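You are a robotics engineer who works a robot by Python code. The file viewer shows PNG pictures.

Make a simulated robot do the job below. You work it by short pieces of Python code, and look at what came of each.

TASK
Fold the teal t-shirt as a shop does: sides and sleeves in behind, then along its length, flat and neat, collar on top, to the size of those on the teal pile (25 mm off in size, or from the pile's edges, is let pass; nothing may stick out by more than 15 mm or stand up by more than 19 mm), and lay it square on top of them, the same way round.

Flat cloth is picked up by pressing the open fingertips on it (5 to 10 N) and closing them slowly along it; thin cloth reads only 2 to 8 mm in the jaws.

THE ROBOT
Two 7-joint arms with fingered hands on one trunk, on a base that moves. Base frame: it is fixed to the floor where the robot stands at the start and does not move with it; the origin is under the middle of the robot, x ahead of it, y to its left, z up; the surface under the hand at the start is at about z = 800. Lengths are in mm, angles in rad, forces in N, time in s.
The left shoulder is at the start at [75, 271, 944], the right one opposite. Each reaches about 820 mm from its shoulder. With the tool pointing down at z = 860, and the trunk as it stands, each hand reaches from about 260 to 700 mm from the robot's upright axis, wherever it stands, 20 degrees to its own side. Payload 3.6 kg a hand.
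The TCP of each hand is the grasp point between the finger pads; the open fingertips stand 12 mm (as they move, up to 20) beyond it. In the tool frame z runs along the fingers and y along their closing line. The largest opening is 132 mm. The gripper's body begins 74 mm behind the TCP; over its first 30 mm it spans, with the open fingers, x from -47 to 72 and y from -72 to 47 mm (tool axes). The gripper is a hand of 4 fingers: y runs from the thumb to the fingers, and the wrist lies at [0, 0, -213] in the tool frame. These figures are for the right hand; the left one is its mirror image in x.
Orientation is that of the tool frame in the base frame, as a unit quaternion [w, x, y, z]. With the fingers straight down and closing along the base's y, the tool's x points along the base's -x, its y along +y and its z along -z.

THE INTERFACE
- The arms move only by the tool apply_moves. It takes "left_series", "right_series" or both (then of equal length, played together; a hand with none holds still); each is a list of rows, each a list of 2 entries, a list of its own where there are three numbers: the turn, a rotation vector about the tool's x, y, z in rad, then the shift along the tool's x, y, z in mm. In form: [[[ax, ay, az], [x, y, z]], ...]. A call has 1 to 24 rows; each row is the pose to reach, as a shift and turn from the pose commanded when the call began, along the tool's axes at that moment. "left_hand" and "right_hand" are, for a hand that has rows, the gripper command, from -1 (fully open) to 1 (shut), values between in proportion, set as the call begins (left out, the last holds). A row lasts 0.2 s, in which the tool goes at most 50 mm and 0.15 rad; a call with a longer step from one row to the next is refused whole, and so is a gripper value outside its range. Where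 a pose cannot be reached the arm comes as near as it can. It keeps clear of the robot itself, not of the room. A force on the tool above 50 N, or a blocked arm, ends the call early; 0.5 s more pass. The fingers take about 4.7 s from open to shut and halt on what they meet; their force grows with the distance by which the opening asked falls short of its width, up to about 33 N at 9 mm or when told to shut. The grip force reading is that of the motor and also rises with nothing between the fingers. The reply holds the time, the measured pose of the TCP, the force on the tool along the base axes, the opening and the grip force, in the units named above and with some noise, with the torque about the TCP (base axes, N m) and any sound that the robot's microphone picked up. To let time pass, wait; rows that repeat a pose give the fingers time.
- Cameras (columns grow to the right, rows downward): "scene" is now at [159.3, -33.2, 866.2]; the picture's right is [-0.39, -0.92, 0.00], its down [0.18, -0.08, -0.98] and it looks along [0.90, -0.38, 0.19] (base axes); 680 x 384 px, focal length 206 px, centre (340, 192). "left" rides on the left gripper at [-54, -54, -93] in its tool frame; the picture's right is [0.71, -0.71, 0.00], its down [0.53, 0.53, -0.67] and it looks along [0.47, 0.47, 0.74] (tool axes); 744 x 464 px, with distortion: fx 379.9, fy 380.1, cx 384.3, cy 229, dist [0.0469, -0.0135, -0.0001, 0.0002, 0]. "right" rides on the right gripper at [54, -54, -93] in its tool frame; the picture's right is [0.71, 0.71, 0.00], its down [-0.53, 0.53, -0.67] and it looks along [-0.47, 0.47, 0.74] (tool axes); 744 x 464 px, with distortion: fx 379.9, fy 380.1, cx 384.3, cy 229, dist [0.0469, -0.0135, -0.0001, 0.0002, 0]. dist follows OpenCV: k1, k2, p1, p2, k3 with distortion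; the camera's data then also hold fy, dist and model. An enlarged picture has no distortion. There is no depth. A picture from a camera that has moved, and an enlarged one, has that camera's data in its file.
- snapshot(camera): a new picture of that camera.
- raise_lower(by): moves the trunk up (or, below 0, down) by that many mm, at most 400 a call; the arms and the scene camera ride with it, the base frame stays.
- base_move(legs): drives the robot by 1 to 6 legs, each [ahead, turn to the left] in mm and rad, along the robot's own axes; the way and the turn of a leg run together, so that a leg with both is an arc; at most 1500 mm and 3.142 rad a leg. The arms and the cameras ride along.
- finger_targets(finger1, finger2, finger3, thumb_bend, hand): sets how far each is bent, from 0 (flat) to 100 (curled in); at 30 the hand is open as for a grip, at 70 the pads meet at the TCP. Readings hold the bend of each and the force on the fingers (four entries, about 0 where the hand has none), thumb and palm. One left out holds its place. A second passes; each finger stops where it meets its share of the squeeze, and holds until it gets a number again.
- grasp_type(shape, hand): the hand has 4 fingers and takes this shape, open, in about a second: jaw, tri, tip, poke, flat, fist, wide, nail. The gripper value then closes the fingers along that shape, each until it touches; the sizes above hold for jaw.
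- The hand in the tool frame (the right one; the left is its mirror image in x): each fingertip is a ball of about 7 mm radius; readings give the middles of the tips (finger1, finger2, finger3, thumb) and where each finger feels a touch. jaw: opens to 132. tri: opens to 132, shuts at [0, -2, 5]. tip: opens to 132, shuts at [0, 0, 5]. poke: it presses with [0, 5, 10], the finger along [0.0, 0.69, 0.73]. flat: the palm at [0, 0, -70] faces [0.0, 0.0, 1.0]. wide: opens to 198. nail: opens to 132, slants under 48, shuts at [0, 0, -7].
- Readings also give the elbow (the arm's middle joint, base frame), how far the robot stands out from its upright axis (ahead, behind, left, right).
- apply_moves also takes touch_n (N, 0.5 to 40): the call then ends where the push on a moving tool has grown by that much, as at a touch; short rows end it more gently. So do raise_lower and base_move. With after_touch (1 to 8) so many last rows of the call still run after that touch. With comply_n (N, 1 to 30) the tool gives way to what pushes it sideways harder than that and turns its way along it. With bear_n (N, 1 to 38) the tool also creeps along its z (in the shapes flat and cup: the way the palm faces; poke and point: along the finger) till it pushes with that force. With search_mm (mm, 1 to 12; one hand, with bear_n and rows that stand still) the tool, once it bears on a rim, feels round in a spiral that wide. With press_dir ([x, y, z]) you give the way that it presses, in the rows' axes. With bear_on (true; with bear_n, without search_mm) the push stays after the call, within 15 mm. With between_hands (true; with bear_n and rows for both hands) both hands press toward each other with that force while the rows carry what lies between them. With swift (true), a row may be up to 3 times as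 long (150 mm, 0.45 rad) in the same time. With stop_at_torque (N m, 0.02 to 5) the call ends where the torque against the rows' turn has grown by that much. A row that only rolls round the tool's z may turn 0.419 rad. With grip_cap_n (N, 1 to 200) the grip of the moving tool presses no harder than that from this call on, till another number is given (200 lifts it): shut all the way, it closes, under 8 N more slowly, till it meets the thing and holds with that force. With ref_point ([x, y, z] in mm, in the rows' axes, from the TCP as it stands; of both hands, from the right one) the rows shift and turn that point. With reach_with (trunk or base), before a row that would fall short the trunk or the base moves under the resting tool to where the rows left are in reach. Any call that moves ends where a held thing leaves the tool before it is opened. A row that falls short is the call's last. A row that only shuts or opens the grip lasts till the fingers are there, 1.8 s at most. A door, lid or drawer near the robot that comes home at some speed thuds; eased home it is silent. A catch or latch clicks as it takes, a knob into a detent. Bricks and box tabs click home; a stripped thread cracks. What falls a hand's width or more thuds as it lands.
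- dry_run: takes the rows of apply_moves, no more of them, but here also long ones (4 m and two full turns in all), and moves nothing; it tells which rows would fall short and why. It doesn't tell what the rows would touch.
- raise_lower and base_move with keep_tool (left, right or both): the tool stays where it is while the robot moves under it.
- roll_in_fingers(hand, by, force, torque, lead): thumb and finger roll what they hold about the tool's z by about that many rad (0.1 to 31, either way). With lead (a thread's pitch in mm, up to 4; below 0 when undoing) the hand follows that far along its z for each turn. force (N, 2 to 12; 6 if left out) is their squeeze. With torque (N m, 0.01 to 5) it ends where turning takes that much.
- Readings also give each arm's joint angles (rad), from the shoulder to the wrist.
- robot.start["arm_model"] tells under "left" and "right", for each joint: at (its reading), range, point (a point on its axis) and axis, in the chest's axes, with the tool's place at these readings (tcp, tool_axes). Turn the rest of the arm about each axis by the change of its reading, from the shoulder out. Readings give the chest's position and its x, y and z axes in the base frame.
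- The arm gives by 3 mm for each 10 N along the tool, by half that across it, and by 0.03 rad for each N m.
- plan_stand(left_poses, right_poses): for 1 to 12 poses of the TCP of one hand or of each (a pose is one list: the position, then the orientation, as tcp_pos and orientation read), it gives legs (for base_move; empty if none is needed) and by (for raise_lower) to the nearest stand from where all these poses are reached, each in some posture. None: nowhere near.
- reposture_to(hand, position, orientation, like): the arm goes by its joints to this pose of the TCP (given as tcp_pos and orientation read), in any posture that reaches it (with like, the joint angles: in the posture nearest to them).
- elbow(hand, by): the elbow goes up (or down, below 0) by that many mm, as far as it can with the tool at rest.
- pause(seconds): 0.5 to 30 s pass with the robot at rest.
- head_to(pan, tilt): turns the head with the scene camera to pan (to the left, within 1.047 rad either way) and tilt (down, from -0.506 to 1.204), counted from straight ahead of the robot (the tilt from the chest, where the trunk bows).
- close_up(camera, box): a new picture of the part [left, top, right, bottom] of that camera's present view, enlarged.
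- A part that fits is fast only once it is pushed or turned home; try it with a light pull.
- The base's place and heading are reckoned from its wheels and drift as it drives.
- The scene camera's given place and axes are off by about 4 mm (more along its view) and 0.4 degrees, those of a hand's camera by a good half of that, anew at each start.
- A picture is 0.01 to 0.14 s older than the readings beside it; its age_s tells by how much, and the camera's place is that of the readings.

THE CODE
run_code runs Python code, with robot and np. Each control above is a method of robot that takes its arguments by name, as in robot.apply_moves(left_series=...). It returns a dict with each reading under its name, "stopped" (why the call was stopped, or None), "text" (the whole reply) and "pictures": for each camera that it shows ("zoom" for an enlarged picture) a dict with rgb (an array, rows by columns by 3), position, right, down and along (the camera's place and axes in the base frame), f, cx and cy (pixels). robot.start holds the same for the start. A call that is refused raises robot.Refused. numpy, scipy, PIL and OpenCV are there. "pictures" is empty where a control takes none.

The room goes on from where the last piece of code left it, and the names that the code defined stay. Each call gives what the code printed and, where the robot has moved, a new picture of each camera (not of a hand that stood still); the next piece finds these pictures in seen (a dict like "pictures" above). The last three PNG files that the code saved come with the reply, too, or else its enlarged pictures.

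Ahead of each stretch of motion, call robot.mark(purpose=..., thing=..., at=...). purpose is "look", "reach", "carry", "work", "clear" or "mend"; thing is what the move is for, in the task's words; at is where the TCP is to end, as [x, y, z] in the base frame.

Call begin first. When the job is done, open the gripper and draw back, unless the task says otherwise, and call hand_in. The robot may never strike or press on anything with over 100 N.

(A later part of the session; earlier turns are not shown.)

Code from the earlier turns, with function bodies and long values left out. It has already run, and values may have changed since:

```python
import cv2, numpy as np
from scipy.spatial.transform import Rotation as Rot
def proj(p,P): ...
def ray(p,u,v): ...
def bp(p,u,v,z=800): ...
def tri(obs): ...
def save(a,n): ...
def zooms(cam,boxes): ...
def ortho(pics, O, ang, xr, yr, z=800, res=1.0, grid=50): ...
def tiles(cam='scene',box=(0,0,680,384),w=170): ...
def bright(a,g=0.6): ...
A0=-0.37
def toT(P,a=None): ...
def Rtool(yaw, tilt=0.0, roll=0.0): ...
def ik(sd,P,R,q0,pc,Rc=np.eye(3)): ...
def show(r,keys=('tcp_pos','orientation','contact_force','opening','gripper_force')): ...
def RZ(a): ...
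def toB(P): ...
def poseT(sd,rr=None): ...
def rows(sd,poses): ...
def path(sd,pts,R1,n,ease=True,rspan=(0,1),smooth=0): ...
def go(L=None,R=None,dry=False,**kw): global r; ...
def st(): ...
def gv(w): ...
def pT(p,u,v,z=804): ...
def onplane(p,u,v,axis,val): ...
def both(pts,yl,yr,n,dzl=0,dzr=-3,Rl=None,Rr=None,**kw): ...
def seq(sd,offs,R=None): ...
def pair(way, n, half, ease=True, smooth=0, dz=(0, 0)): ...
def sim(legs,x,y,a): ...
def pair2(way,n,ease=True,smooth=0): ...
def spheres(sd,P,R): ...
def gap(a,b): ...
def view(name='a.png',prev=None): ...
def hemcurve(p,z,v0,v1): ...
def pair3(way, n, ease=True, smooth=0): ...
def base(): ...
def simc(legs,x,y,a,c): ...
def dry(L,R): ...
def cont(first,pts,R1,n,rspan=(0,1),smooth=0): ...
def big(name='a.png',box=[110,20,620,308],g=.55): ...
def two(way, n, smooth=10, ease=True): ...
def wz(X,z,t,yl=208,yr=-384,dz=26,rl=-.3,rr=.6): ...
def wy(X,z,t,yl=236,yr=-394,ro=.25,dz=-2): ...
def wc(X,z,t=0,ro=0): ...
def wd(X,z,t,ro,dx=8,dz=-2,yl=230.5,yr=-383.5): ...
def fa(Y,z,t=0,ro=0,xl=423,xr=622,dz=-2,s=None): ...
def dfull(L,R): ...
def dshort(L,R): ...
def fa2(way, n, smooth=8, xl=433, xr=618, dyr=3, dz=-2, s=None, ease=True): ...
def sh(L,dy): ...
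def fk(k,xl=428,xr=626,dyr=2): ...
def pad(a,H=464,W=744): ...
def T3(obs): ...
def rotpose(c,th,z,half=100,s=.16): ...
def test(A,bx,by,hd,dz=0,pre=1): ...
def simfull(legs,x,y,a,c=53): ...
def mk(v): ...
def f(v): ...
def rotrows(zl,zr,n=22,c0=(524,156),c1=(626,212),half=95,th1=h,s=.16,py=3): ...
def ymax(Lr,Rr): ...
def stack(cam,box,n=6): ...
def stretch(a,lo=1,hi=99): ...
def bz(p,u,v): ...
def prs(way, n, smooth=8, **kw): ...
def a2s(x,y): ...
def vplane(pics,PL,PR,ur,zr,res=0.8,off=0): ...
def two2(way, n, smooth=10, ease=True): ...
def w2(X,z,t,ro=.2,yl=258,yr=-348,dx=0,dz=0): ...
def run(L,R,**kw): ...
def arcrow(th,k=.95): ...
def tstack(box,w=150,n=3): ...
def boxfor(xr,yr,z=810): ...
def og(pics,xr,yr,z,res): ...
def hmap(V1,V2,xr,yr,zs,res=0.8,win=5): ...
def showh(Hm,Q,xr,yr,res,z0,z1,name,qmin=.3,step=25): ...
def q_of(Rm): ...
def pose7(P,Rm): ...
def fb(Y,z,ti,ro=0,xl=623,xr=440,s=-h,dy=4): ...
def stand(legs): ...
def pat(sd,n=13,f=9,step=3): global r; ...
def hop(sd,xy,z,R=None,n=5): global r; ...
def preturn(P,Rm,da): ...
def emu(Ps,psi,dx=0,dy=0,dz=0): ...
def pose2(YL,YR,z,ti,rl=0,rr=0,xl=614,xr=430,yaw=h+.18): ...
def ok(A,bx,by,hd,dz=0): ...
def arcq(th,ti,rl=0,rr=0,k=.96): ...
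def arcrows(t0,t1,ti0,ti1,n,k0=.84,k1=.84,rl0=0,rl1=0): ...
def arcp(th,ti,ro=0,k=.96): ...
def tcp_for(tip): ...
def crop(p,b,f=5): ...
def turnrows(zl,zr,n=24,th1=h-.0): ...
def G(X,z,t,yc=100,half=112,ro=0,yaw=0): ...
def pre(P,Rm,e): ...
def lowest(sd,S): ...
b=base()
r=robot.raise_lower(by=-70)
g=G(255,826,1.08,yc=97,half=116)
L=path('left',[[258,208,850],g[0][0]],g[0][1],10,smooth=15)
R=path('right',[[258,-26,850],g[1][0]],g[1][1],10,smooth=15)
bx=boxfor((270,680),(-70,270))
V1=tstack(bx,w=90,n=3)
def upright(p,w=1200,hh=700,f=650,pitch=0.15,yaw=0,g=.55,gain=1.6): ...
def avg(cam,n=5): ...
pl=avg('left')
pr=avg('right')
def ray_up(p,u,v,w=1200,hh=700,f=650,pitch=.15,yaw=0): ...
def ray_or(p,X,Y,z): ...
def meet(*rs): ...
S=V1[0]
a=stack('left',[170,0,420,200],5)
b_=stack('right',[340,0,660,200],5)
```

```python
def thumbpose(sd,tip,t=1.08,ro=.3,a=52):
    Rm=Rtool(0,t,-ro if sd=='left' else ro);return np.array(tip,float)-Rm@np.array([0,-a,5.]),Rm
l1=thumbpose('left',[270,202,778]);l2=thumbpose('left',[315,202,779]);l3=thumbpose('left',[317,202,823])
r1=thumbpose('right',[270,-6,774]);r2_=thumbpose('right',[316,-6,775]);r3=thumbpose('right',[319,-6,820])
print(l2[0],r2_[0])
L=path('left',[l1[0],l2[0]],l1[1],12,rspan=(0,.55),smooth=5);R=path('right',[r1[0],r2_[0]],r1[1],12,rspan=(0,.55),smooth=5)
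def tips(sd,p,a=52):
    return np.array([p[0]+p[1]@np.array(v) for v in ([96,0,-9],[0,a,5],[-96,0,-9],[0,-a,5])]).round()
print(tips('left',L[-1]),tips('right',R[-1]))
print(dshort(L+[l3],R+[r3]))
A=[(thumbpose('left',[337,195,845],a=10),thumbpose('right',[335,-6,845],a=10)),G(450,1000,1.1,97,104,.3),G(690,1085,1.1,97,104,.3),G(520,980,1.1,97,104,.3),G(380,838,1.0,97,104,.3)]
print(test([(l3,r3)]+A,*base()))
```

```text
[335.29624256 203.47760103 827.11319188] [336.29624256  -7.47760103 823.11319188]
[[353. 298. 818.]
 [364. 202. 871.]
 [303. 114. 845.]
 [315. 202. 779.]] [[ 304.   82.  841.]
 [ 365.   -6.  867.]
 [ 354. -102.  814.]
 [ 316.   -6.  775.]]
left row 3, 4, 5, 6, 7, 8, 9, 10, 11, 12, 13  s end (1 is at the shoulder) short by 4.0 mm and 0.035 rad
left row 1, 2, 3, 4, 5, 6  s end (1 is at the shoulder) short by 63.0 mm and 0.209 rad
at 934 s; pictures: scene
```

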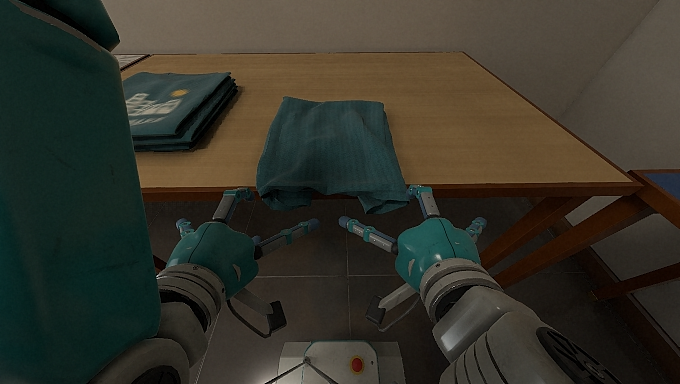

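```python
am=robot.start['arm_model']
r=robot.pause(seconds=0.5) if False else r
def fk(sd,q):
    m=am[sd];Rm=np.eye(3);t=np.zeros(3);pts=[]
    for i in range(7):
        ax=np.array(m['axis'][i]);p=np.array(m['point'][i]);Ri=Rot.from_rotvec(ax*(q[i]-m['at'][i])).as_matrix()
        pts.append(Rm@p+t)
        t=Rm@(p-Ri@p)+t;Rm=Rm@Ri
    C=np.array(r['chest axes']).T;c=np.array(r['chest position']);M=RZ(-A0)
    TA=np.array(m['tool_axes']).T
    f=lambda x:M@(C@x+c)
    return f(Rm@np.array(m['tcp'])+t),M@C@Rm@TA,[f(p) for p in pts]
ql=np.array(r['left_joint angles']);qr=np.array(r['right_joint angles']);print(ql,qr)
for sd,q in (('left',ql),('right',qr),('left',qr)):
    P,Rm,pts=fk(sd,q);print(sd,P.round(),Rm[:,2].round(2),Rm[:,1].round(2),pts[3].round())
print(poseT('left')[0],np.round(am['right']['range'],2).tolist())
```

```text
[ 1.454 -0.031 -2.51   2.08  -2.78   1.883 -0.138] [-0.18   0.248 -0.995  2.032 -0.942 -1.129  1.114]
left [254. 214. 827.] [ 0.88  0.   -0.47] [ 0.47 -0.    0.88] [ 252.  262. 1143.]
right [255. -18. 827.] [ 0.88 -0.   -0.47] [ 0.47 -0.    0.88] [ -98. -255.  914.]
left [254. 179. 827.] [ 0.88  0.   -0.47] [0.47 0.   0.88] [-99. 415. 913.]
[254.68965479 213.33677541 825.6       ] [[-1.15, 2.97], [-0.4, 2.57], [-2.57, 2.57], [0.03, 2.51], [-2.86, 2.86], [-2.01, 2.01], [-3.0, 3.0]]
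at 934 s; pictures: none, as the robot has not moved
```

```python
from scipy.optimize import least_squares
rg=np.array(am['left']['range'])
def ik(sd,P,Rm,q0):
    def f(q):
        p,R_,_=fk(sd,q);return np.r_[(p-P)/100,Rot.from_matrix(R_@Rm.T).as_rotvec()*2,.02*(q-q0)]
    s=least_squares(f,np.clip(q0,rg[:,0]+.05,rg[:,1]-.05),bounds=(rg[:,0]+.03,rg[:,1]-.03));return s.x,np.abs(s.fun[:6]).max()
def swing(q0,q1):
    for u in np.linspace(0,1,11):
        P,Rm,pts=fk('left',q0+(q1-q0)*u);A,ra=spheres('left',P,Rm)
        print(round(u,1),P.round(),'low',(A[:,2]-ra).min().round(),'maxX',(A[:,0]+ra).max().round(),'elbow',pts[3].round(),'wrist',pts[5].round())
q1,e=ik('left',np.array([255,230,900.]),Rtool(0,1.08,-.3),qr);print(q1.round(2),e)
swing(ql,q1)
q0,e=ik('left',np.array([280,260,990.]),Rtool(0,.6,0),ql);print(q0.round(2),e)
q1,e=ik('left',np.array([260,240,960.]),Rtool(0,1.08,-.3),qr);print(q1.round(2),e)
swing(q0,q1)
```

```text
[-0.09  0.68 -0.9   2.42 -0.49 -0.99  1.07] 0.0001974970505549673
0.0 [254. 214. 827.] low 783.0 maxX 274.0 elbow [ 252.  262. 1143.] wrist [ 66. 213. 927.]
0.1 [141. 225. 758.] low 739.0 maxX 180.0 elbow [ 246.  293. 1106.] wrist [ 33. 190. 938.]
0.2 [  9. 203. 745.] low 723.0 maxX 80.0 elbow [ 232.  323. 1069.] wrist [ 16. 169. 955.]
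0.3 [-100.  149.  793.] low 747.0 maxX 76.0 elbow [ 212.  354. 1035.] wrist [ 11. 155. 974.]
0.4 [-150.   76.  882.] low 811.0 maxX 83.0 elbow [ 185.  385. 1005.] wrist [ 18. 149. 991.]
0.5 [-126.   11.  979.] low 893.0 maxX 96.0 elbow [151. 415. 980.] wrist [  31.  152. 1002.]
0.6 [ -40.  -24. 1049.] low 942.0 maxX 113.0 elbow [113. 444. 962.] wrist [  47.  166. 1008.]
0.7 [  76.  -15. 1071.] low 943.0 maxX 134.0 elbow [ 70. 471. 950.] wrist [  63.  188. 1009.]
0.8 [ 182.   39. 1042.] low 930.0 maxX 251.0 elbow [ 25. 497. 946.] wrist [  73.  218. 1005.]
0.9 [247. 126. 977.] low 905.0 maxX 305.0 elbow [-21. 521. 950.] wrist [  78.  254. 1000.]
1.0 [255. 230. 900.] low 856.0 maxX 286.0 elbow [-67. 542. 963.] wrist [ 76. 293. 996.]
[ 2.38  0.37 -2.54  2.48 -2.57  0.76 -0.2 ] 0.08186144031238995
[-0.64 -0.37 -0.31  2.48  0.25 -0.95 -0.58] 0.13987634102023663
0.0 [288. 255. 987.] low 968.0 maxX 329.0 elbow [ 197.  295. 1451.] wrist [ 173.  250. 1166.]
0.1 [131. 216. 901.] low 888.0 maxX 192.0 elbow [ 249.  292. 1366.] wrist [ 127.  218. 1114.]
0.2 [-36. 160. 910.] low 889.0 maxX 138.0 elbow [ 273.  293. 1270.] wrist [  73.  187. 1091.]
0.3 [-156.   96. 1007.] low 961.0 maxX 92.0 elbow [ 269.  297. 1174.] wrist [  27.  158. 1098.]
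0.4 [-185.   38. 1152.] low 1060.0 maxX 68.0 elbow [ 238.  300. 1086.] wrist [   3.  135. 1125.]
0.5 [-114.    4. 1286.] low 1094.0 maxX 73.0 elbow [ 184.  300. 1012.] wrist [   8.  124. 1159.]
0.6 [  26.    4. 1353.] low 1116.0 maxX 120.0 elbow [115. 297. 958.] wrist [  38.  128. 1181.]
0.7 [ 179.   41. 1330.] low 1113.0 maxX 223.0 elbow [ 36. 288. 927.] wrist [  79.  151. 1178.]
0.8 [ 289.  102. 1227.] low 1081.0 maxX 319.0 elbow [-45. 274. 919.] wrist [ 113.  190. 1146.]
0.9 [ 320.  172. 1083.] low 1000.0 maxX 357.0 elbow [-122.  255.  933.] wrist [ 119.  242. 1092.]
1.0 [269. 235. 946.] low 900.0 maxX 300.0 elbow [-188.  231.  967.] wrist [  85.  297. 1033.]
at 934 s; pictures: none, as the robot has not moved
```

```python
b=base()
def GG(X,z,t,yc=97,half=104,rl=0,rr=0,tw=0):
    T_=Rot.from_rotvec([0,0,tw]).as_matrix()
    return (np.array([X,yc+half,z]),Rtool(0,t,-rl)@T_),(np.array([X,yc-half,z]),Rtool(0,t,rr)@T_)
for rl in (0,.1,.15,.2):
  for t in (1.0,1.08):
    A=[GG(290,830,t,rl=rl,rr=.3),GG(340,830,t,rl=rl,rr=.3),GG(340,875,t,rl=rl,rr=.3),GG(450,1000,t,rl=rl,rr=.3),GG(690,1085,1.1,rl=rl,rr=.3),GG(520,980,t,rl=rl,rr=.3),GG(380,838,t,rl=rl,rr=.3)]
    print(rl,t,test(A,*b)[:200])
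# later: lift and lay (base 235 nearer)
for dz in (0,80,-80):
    A=[GG(330,815,1.05),GG(400,1000,.9),GG(480,1150,.6),GG(470,1230,.5)];print('lift',dz,test(A,*b,dz)[:200])
    A=[GG(500-235,1200,.6),GG(600-235,1080,.4),GG(720-235,940,.1),GG(750-235,890,-.1),GG(820-235,890,.2)];print('lay',dz,test(A,*b,dz)[:200])
```

```text
0 1.0 every row is in reach
0 1.08 every row is in reach
0.1 1.0 left row 7  s end (1 is at the shoulder) short by 38.0 mm and 0.017 rad
0.1 1.08 left row 2, 7  s end (1 is at the shoulder) short by 31.0 mm and 0.017 rad
0.15 1.0 left row 1, 2, 3, 4, 7  s end (1 is at the shoulder) short by 9.0 mm and 0.052 rad
0.15 1.08 left row 1, 2, 3, 4, 5, 6, 7  s end (1 is at the shoulder) short by 12.0 mm and 0.052 rad
0.2 1.0 left row 1, 2, 3, 4, 5, 7  s end (1 is at the shoulder) short by 18.0 mm and 0.105 rad
0.2 1.08 left row 1, 2, 3, 4, 5, 6, 7  s end (1 is at the shoulder) short by 19.0 mm and 0.105 rad
lift 0 every row is in reach
lay 0 left row 1, 2, 5   would meet the robot's body short by 236.0 mm and 0.314 rad | right row 1, 4, 5   would meet the robot's body short by 180.0 mm and 0.227 rad
lift 80 every row is in reach
lay 80 left row 1, 2, 4, 5   would meet the robot's body short by 155.0 mm and 0.262 rad | right row 4, 5  row 4: the arm is stretched short by 23.0 mm and 0.087 rad
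lift -80 every row is in reach
lay -80 left row 1, 2, 3   would meet the robot's body short by 315.0 mm and 0.349 rad | right row 1, 2, 3, 4, 5   would meet the robot's body short by 269.0 mm and 0.279 rad
at 934 s; pictures: scene
```

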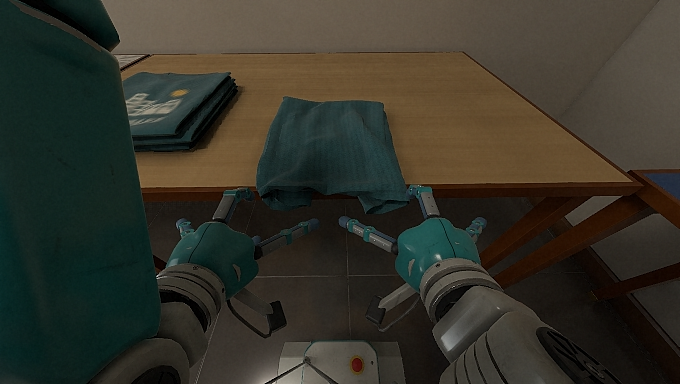

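```python
lp=lambda tip,a=59:thumbpose('left',tip,t=1.05,ro=0,a=a)
rp=lambda tip,a=52:thumbpose('right',tip,t=1.05,ro=.25,a=a)
l1=lp([255,202,779]);l2=lp([315,202,779]);r1=rp([255,-6,774]);r2_=rp([316,-6,775])
L=path('left',[l1[0],l2[0]],l1[1],14,rspan=(0,.4),smooth=5);R=path('right',[r1[0],r2_[0]],r1[1],14,rspan=(0,.4),smooth=5)
print(tips('left',L[-1],59),tips('right',R[-1]))
run(L,R,left_hand=gv(104),right_hand=gv(90))
pl=avg('left');pr=avg('right')
save(np.vstack([upright(pl,yaw=.35,hh=450,pitch=.1),upright(pr,yaw=-.2,hh=450,pitch=.1)]),'b.png')
z1=big('c.png',[210,130,460,271],.55)
```

```text
[[332. 298. 837.]
 [374. 202. 881.]
 [332. 106. 837.]
 [315. 202. 779.]] [[ 310.   84.  839.]
 [ 368.   -6.  865.]
 [ 351. -102.  815.]
 [ 316.   -6.  775.]]
t 937.0 stopped None chest [-37.1, 100.2, 1218.8]
  left [339.9 201.1 832.4] z [ 0.87 -0.   -0.5 ] y [ 0.5  -0.    0.87] F [ 0.9 -0.6  0.2] open 102.5 grip 0.2 ff [0.0, 0.0, 0.0, 0.0, 0.0, 0.1]
  right [337.9  -7.5 822.4] z [ 0.84  0.25 -0.48] y [0.49 0.01 0.87] F [ 1.4  0.8 -2.3] open 87.9 grip 0.1 ff [0.1, 0.0, 0.1, 0.0, 0.1, 0.0]
  > left joints allow a turn about the tool's z of: [0.175, -3.316]
  > right joints allow a turn about the tool's z of: [1.745, -5.934]
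  > stops so far: 1
at 937 s; pictures: scene, right, left, b.png, c.png
```

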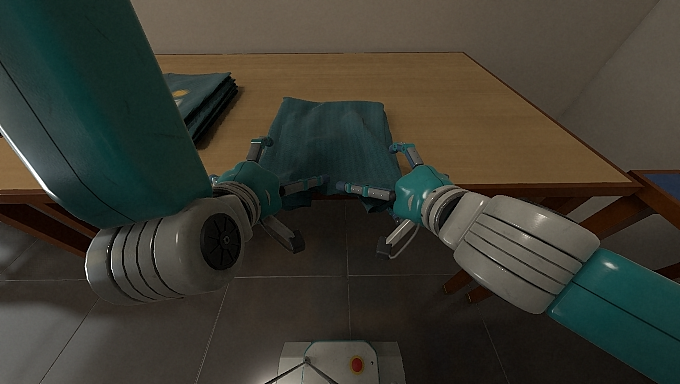

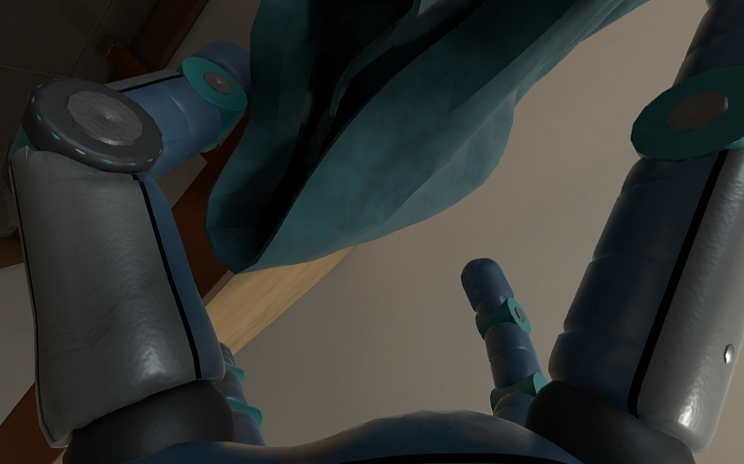

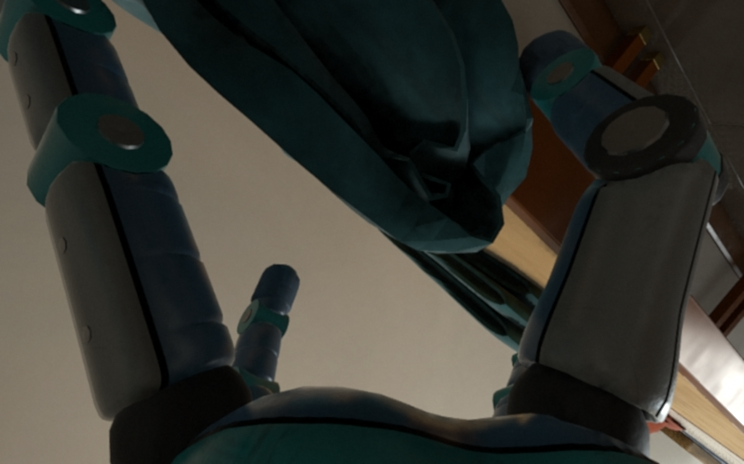

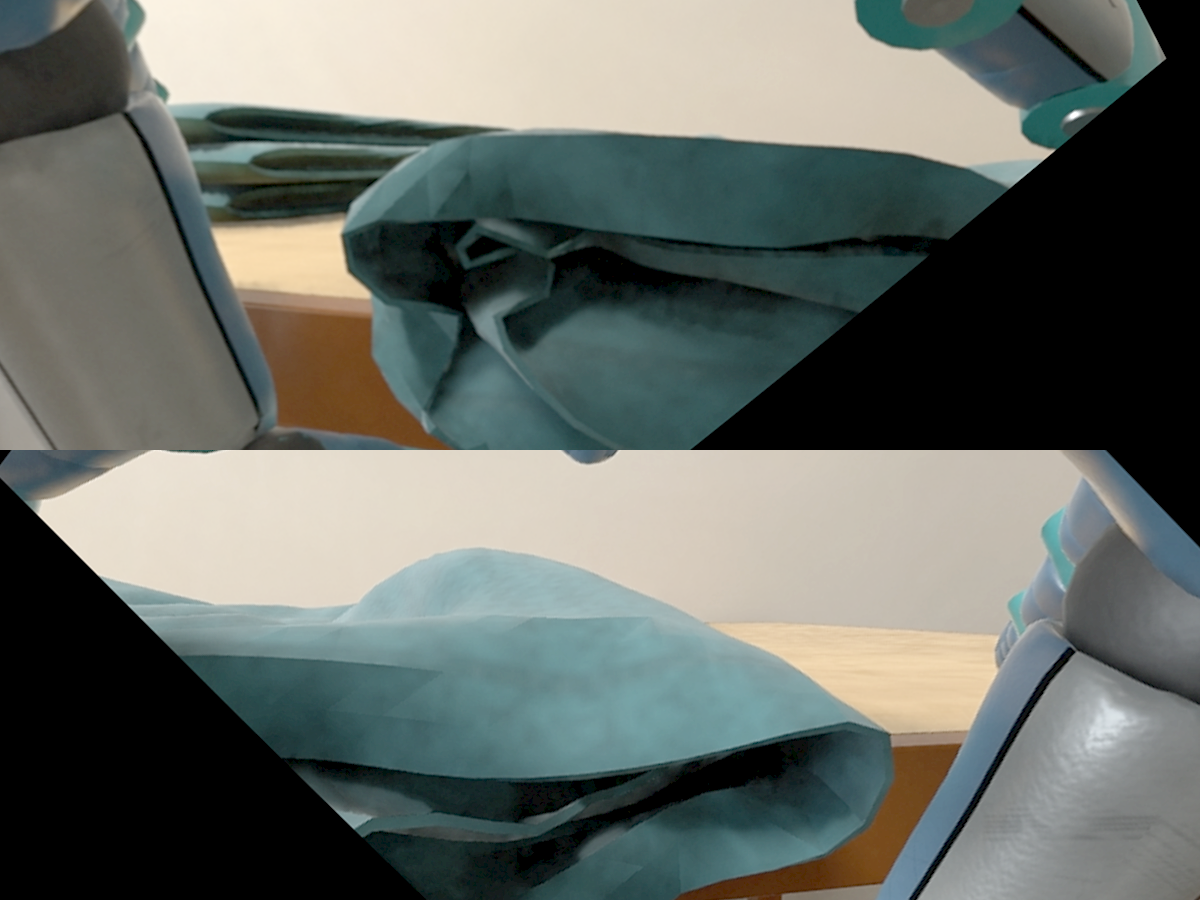

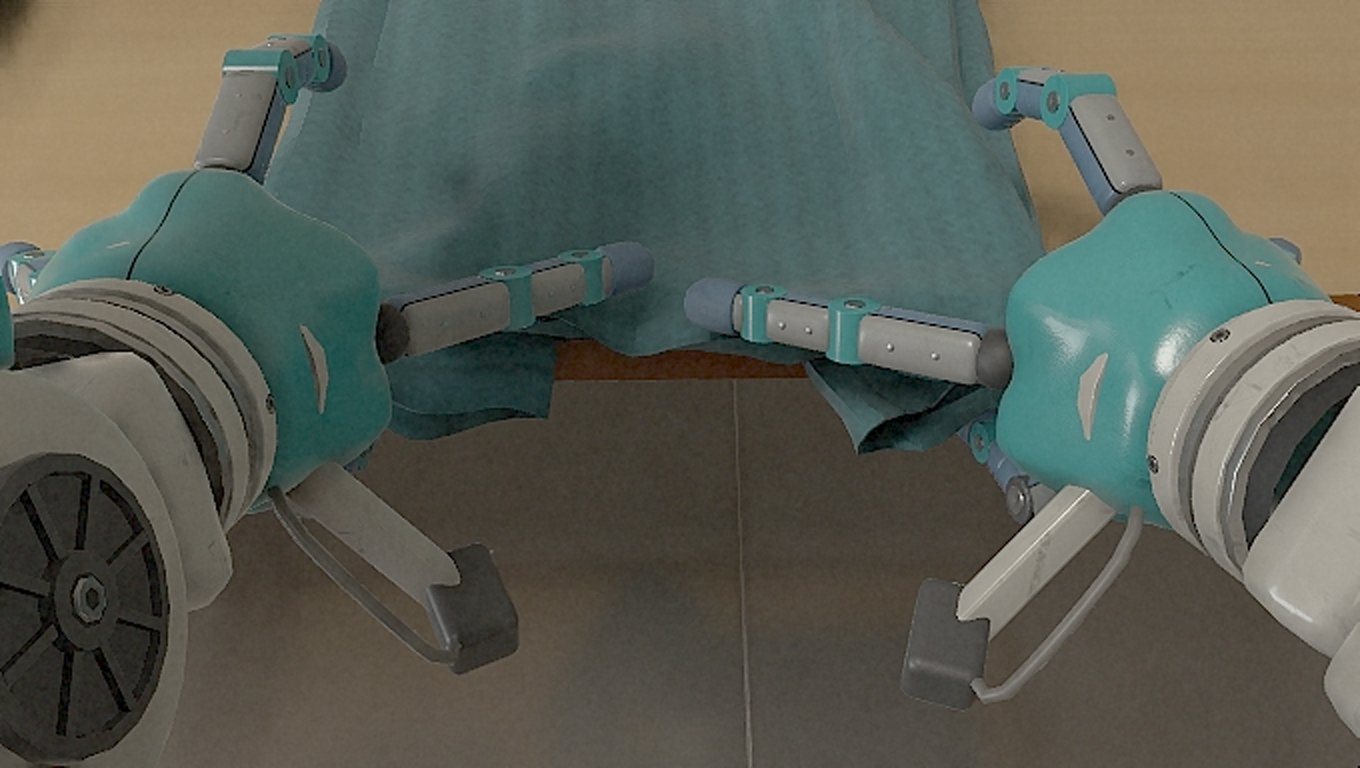

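```python
L=path('left',[lp([317,201,800])[0],lp([320,198,826])[0]],None,7,smooth=5);R=path('right',[rp([318,-6,800])[0],rp([320,-6,822])[0]],None,7,smooth=5)
run(L,R)
pl=avg('left');pr=avg('right')
save(np.vstack([upright(pl,yaw=.35,hh=500,pitch=.35),upright(pr,yaw=-.2,hh=500,pitch=.35)]),'b.png')
z1=big('c.png',[210,110,460,251],.55)
```

```text
t 938.9 stopped None chest [-37.1, 100.2, 1218.3]
  left [345.6 198.2 879.3] z [ 0.86 -0.   -0.5 ] y [0.5  0.   0.86] F [ 0.6 -0.3  0.2] open 102.5 grip 0.1 ff [0.0, 0.0, 0.0, 0.0, 0.0, 0.0]
  right [341.4  -7.9 869.5] z [ 0.84  0.24 -0.48] y [0.49 0.01 0.87] F [ 1.2  0.9 -2.5] open 87.9 grip 0.2 ff [0.0, 0.0, 0.0, 0.1, 0.0, 0.0]
  > left joints allow a turn about the tool's z of: [0.175, -3.491]
  > right joints allow a turn about the tool's z of: [1.745, -5.934]
  > stops so far: 1
at 939 s; pictures: scene, right, left, b.png, c.png
```

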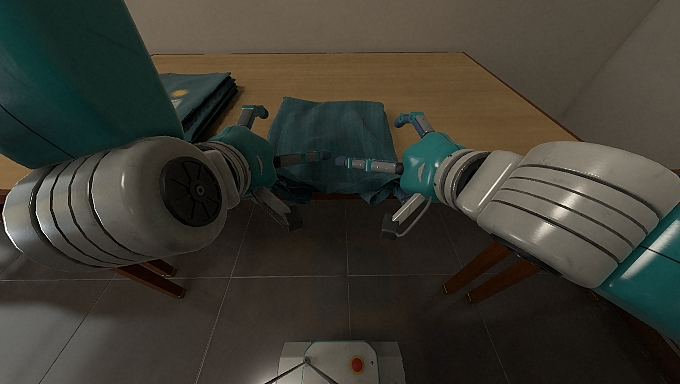

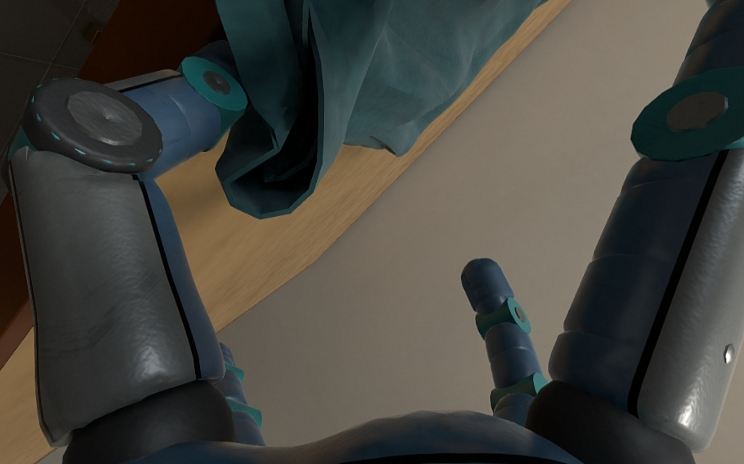

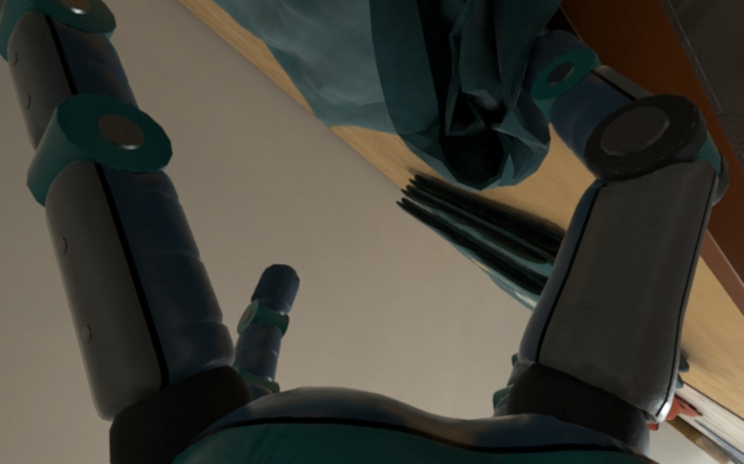

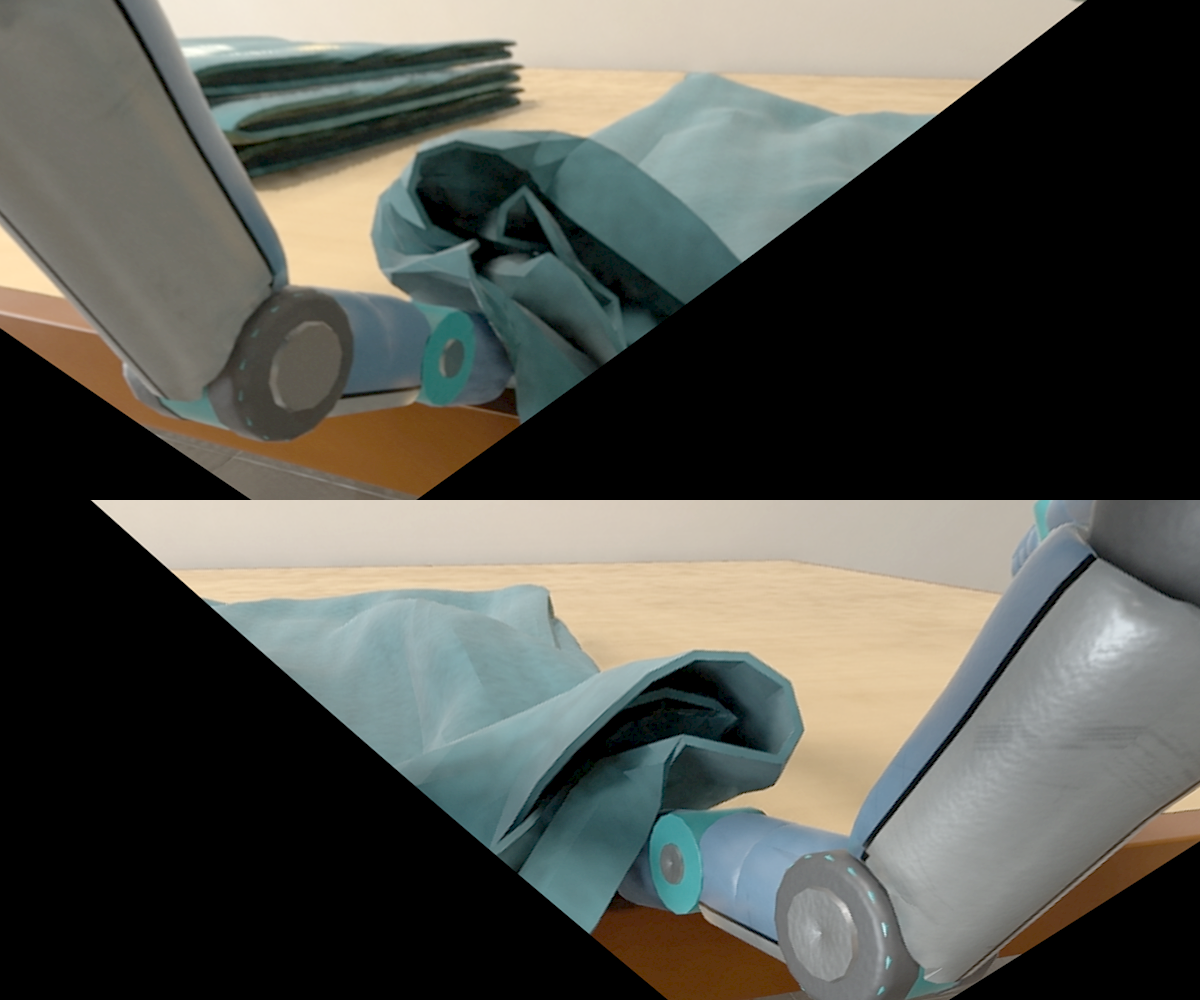

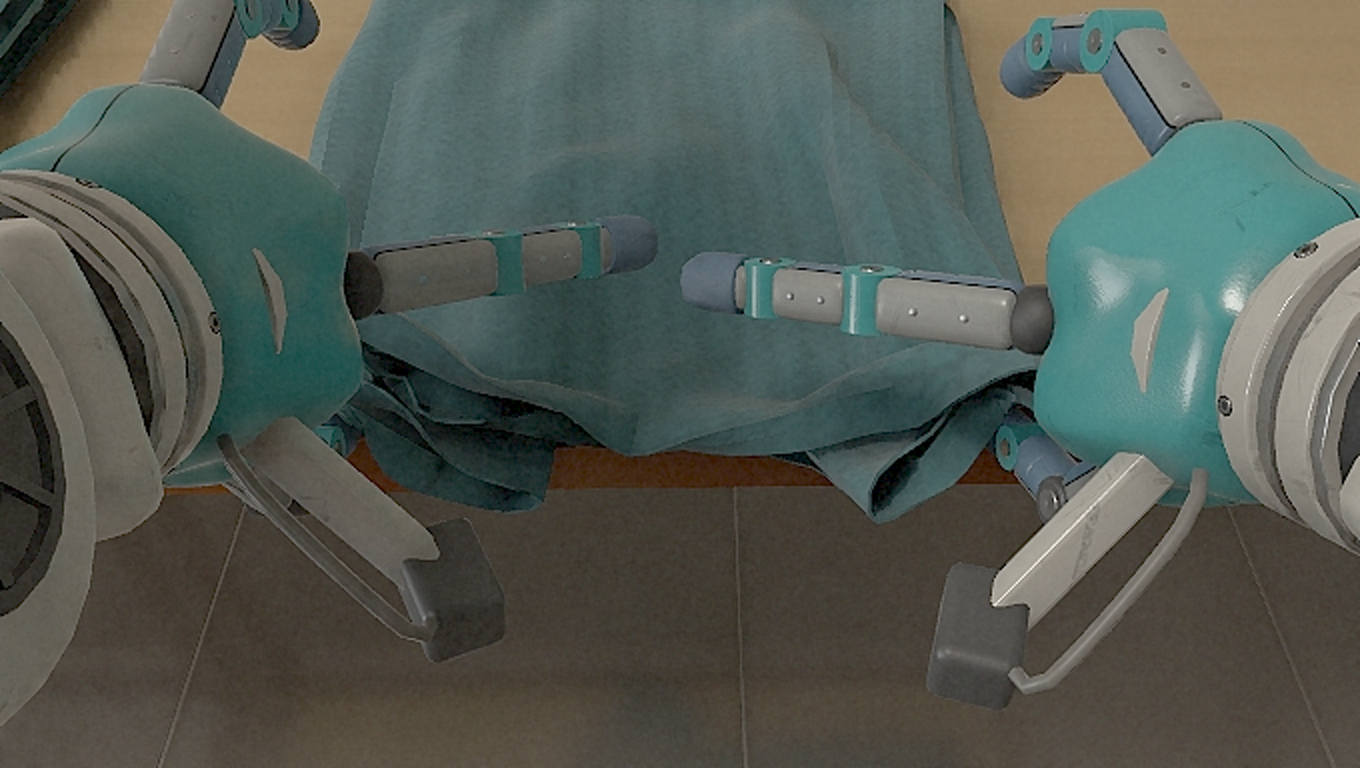

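```python
n=19
def closing(sd,f,a0,tip0,tip1,n,a1=11):
    out=[]
    for i in range(1,n+1):
        a=max(a1,a0-2.8*i);u=min(1,i/(n-4))
        out.append(f(np.array(tip0)+(np.array(tip1,float)-tip0)*u,a))
    return out
L=closing('left',lp,58,[320,198,826],[344,196,829],n);R=closing('right',rp,51,[320,-6,822],[341,-4,826],n)
print(L[-1][0],R[-1][0])
run(L,R,left_hand=1,right_hand=1)
pl=avg('left');pr=avg('right')
save(np.vstack([upright(pl,yaw=.35,hh=500,pitch=.1),upright(pr,yaw=-.2,hh=500,pitch=.1)]),'b.png')
z1=big('c.png',[210,110,460,251],.55)
```

```text
[345.1361654  196.         841.02951072] [342.27099584  -5.2370198  837.95216933]
t 943.2 stopped None chest [-37.1, 100.2, 1218.4]
  left [345.  196.5 840.9] z [ 0.87 -0.   -0.49] y [ 0.49 -0.    0.87] F [ 0.8 -0.5  0.5] open 0.0 grip 17.3 ff [0.0, 0.0, 0.0, 0.1, 0.0, 0.0]
  right [342.2  -5.  838. ] z [ 0.84  0.25 -0.48] y [ 0.5  -0.01  0.87] F [ 1.3  1.  -2.4] open 0.0 grip 32.6 ff [0.1, 0.0, 0.0, 0.0, 0.1, 0.0]
  > left joints allow a turn about the tool's z of: [0.175, -3.316]
  > right joints allow a turn about the tool's z of: [1.745, -5.934]
  > stops so far: 1
at 944 s; pictures: scene, right, left, b.png, c.png
```

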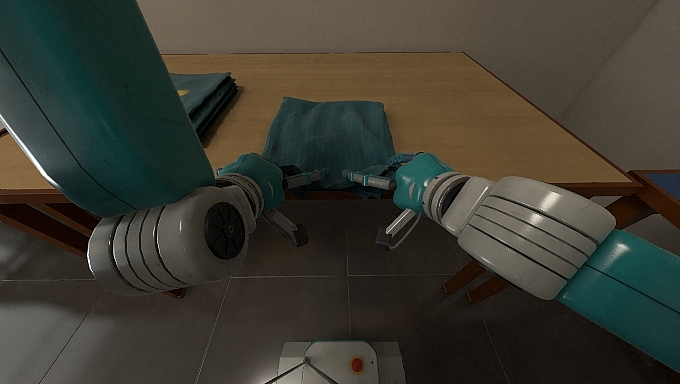

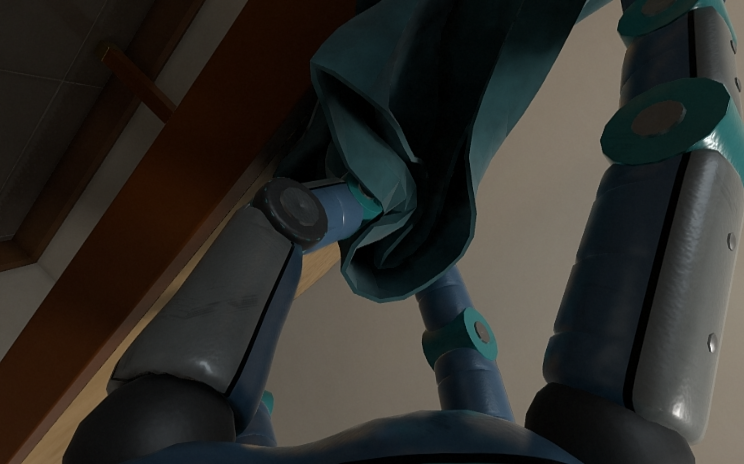

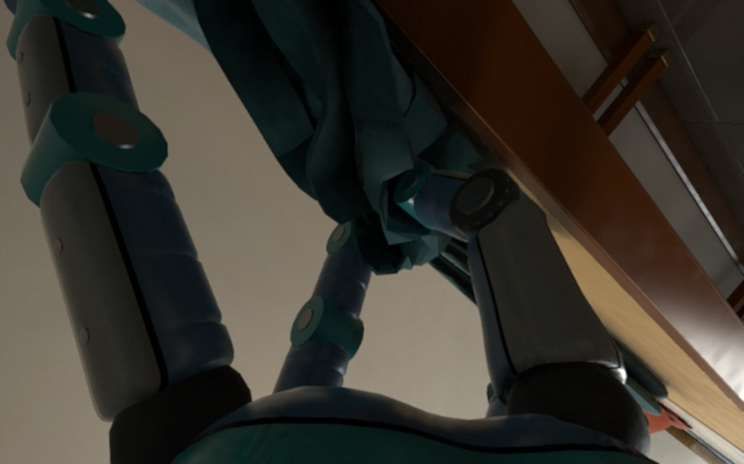

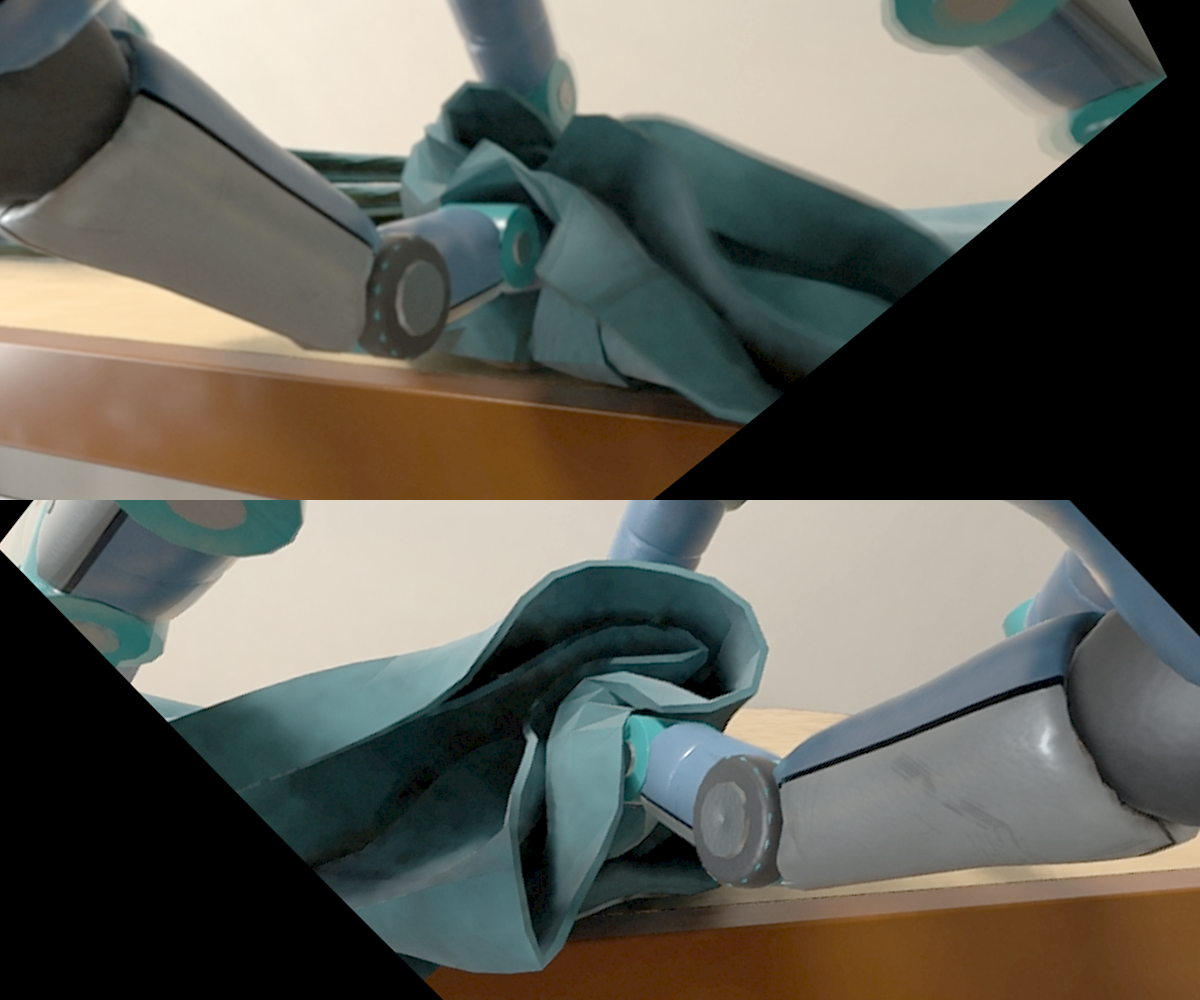

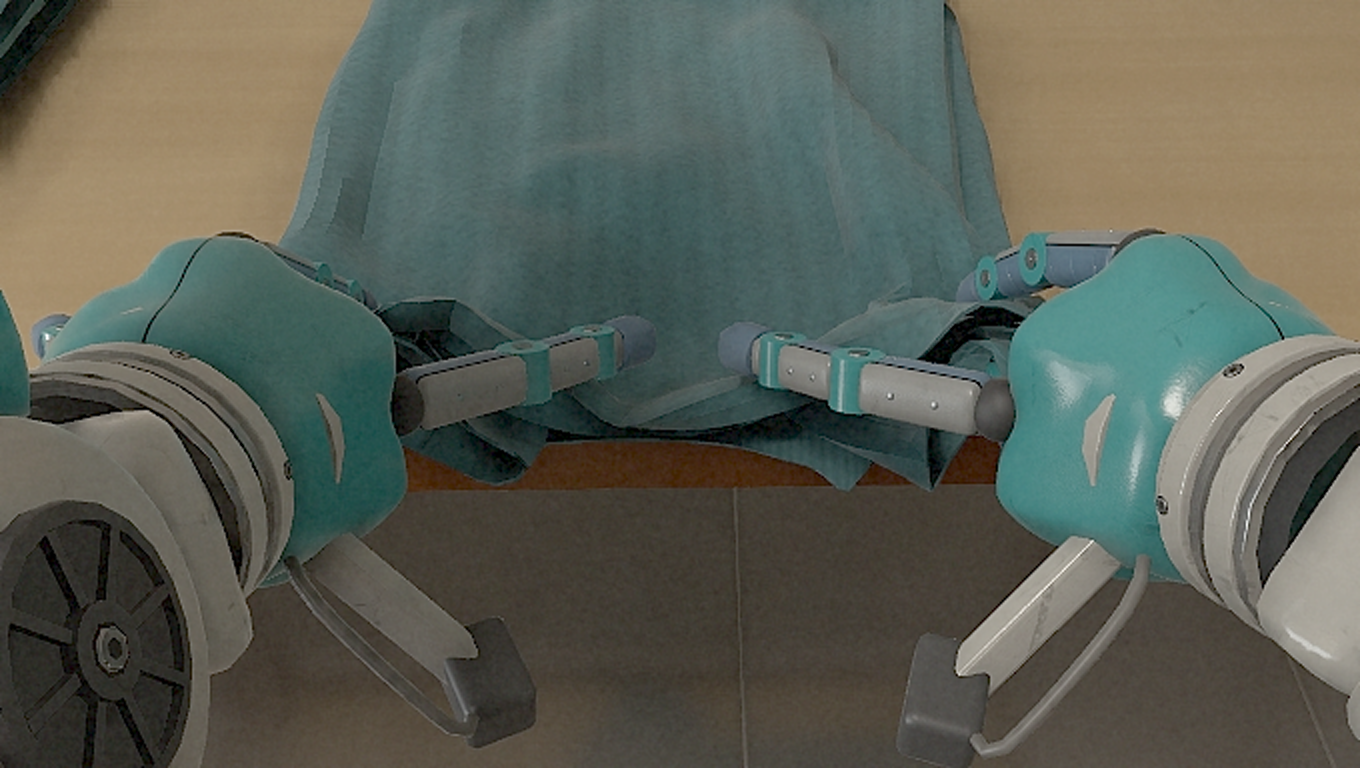

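```python
print(r['left_fingertips'],r['right_fingertips'],r['left_bend'],r['right_bend'])
robot.mark(purpose='mend',thing='teal t-shirt (lay the hem half again, shorter and smooth)',at=toB([380,97,838]).round().tolist())
L=path('left',[[356,199,875],[372,203,905]],None,7,smooth=8);R=path('right',[[353,-7,873],[369,-9,903]],None,7,smooth=8)
run(L,R)
print(r['left_fingertips'],r['right_fingertips'],r['left_bend'],r['right_bend'])
pl=avg('left');pr=avg('right')
save(np.vstack([upright(pl,yaw=.35,hh=500,pitch=.2),upright(pr,yaw=-.2,hh=500,pitch=.2)]),'b.png')
z1=big('c.png',[200,85,470,237],.55)
```

```text
[[-95.7, -0.4, -9.6], [-0.1, 6.8, 10.7], [94.7, 0.8, -7.6], [0.3, -9.0, 6.6]] [[90.4, -0.4, -4.0], [0.1, 9.4, 8.8], [-90.4, 0.6, -5.2], [-1.3, -3.8, 7.3]] [5.0, 66.0, 7.0, 70.0] [12.0, 66.0, 12.0, 70.0]
t 945.8 stopped None chest [-37.0, 100.2, 1218.3]
  left [372.2 203.2 905.5] z [ 0.87 -0.   -0.5 ] y [0.5  0.   0.87] F [ 1.3 -0.3  0.4] open 0.0 grip 33.1 ff [0.0, 0.1, 0.1, 0.0, 0.0, 0.0]
  right [369.3  -9.4 903.6] z [ 0.84  0.25 -0.48] y [ 0.5  -0.01  0.87] F [ 1.5  0.8 -2.4] open 0.0 grip 33.0 ff [0.0, 0.0, 0.0, 0.0, 0.0, 0.0]
  > left joints allow a turn about the tool's z of: [0.349, -3.491]
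  > right joints allow a turn about the tool's z of: [1.571, -6.109]
  > stops so far: 1
[[-75.8, 0.1, 3.4], [-0.1, 5.2, 8.4], [75.9, 0.6, 3.6], [0.3, -9.0, 6.6]] [[75.1, -0.1, 3.9], [0.1, 9.4, 8.8], [-75.4, 0.0, 4.1], [-1.3, -3.8, 7.3]] [27.0, 67.0, 27.0, 70.0] [27.0, 66.0, 27.0, 70.0]
at 946 s; pictures: scene, right, left, b.png, c.png
```

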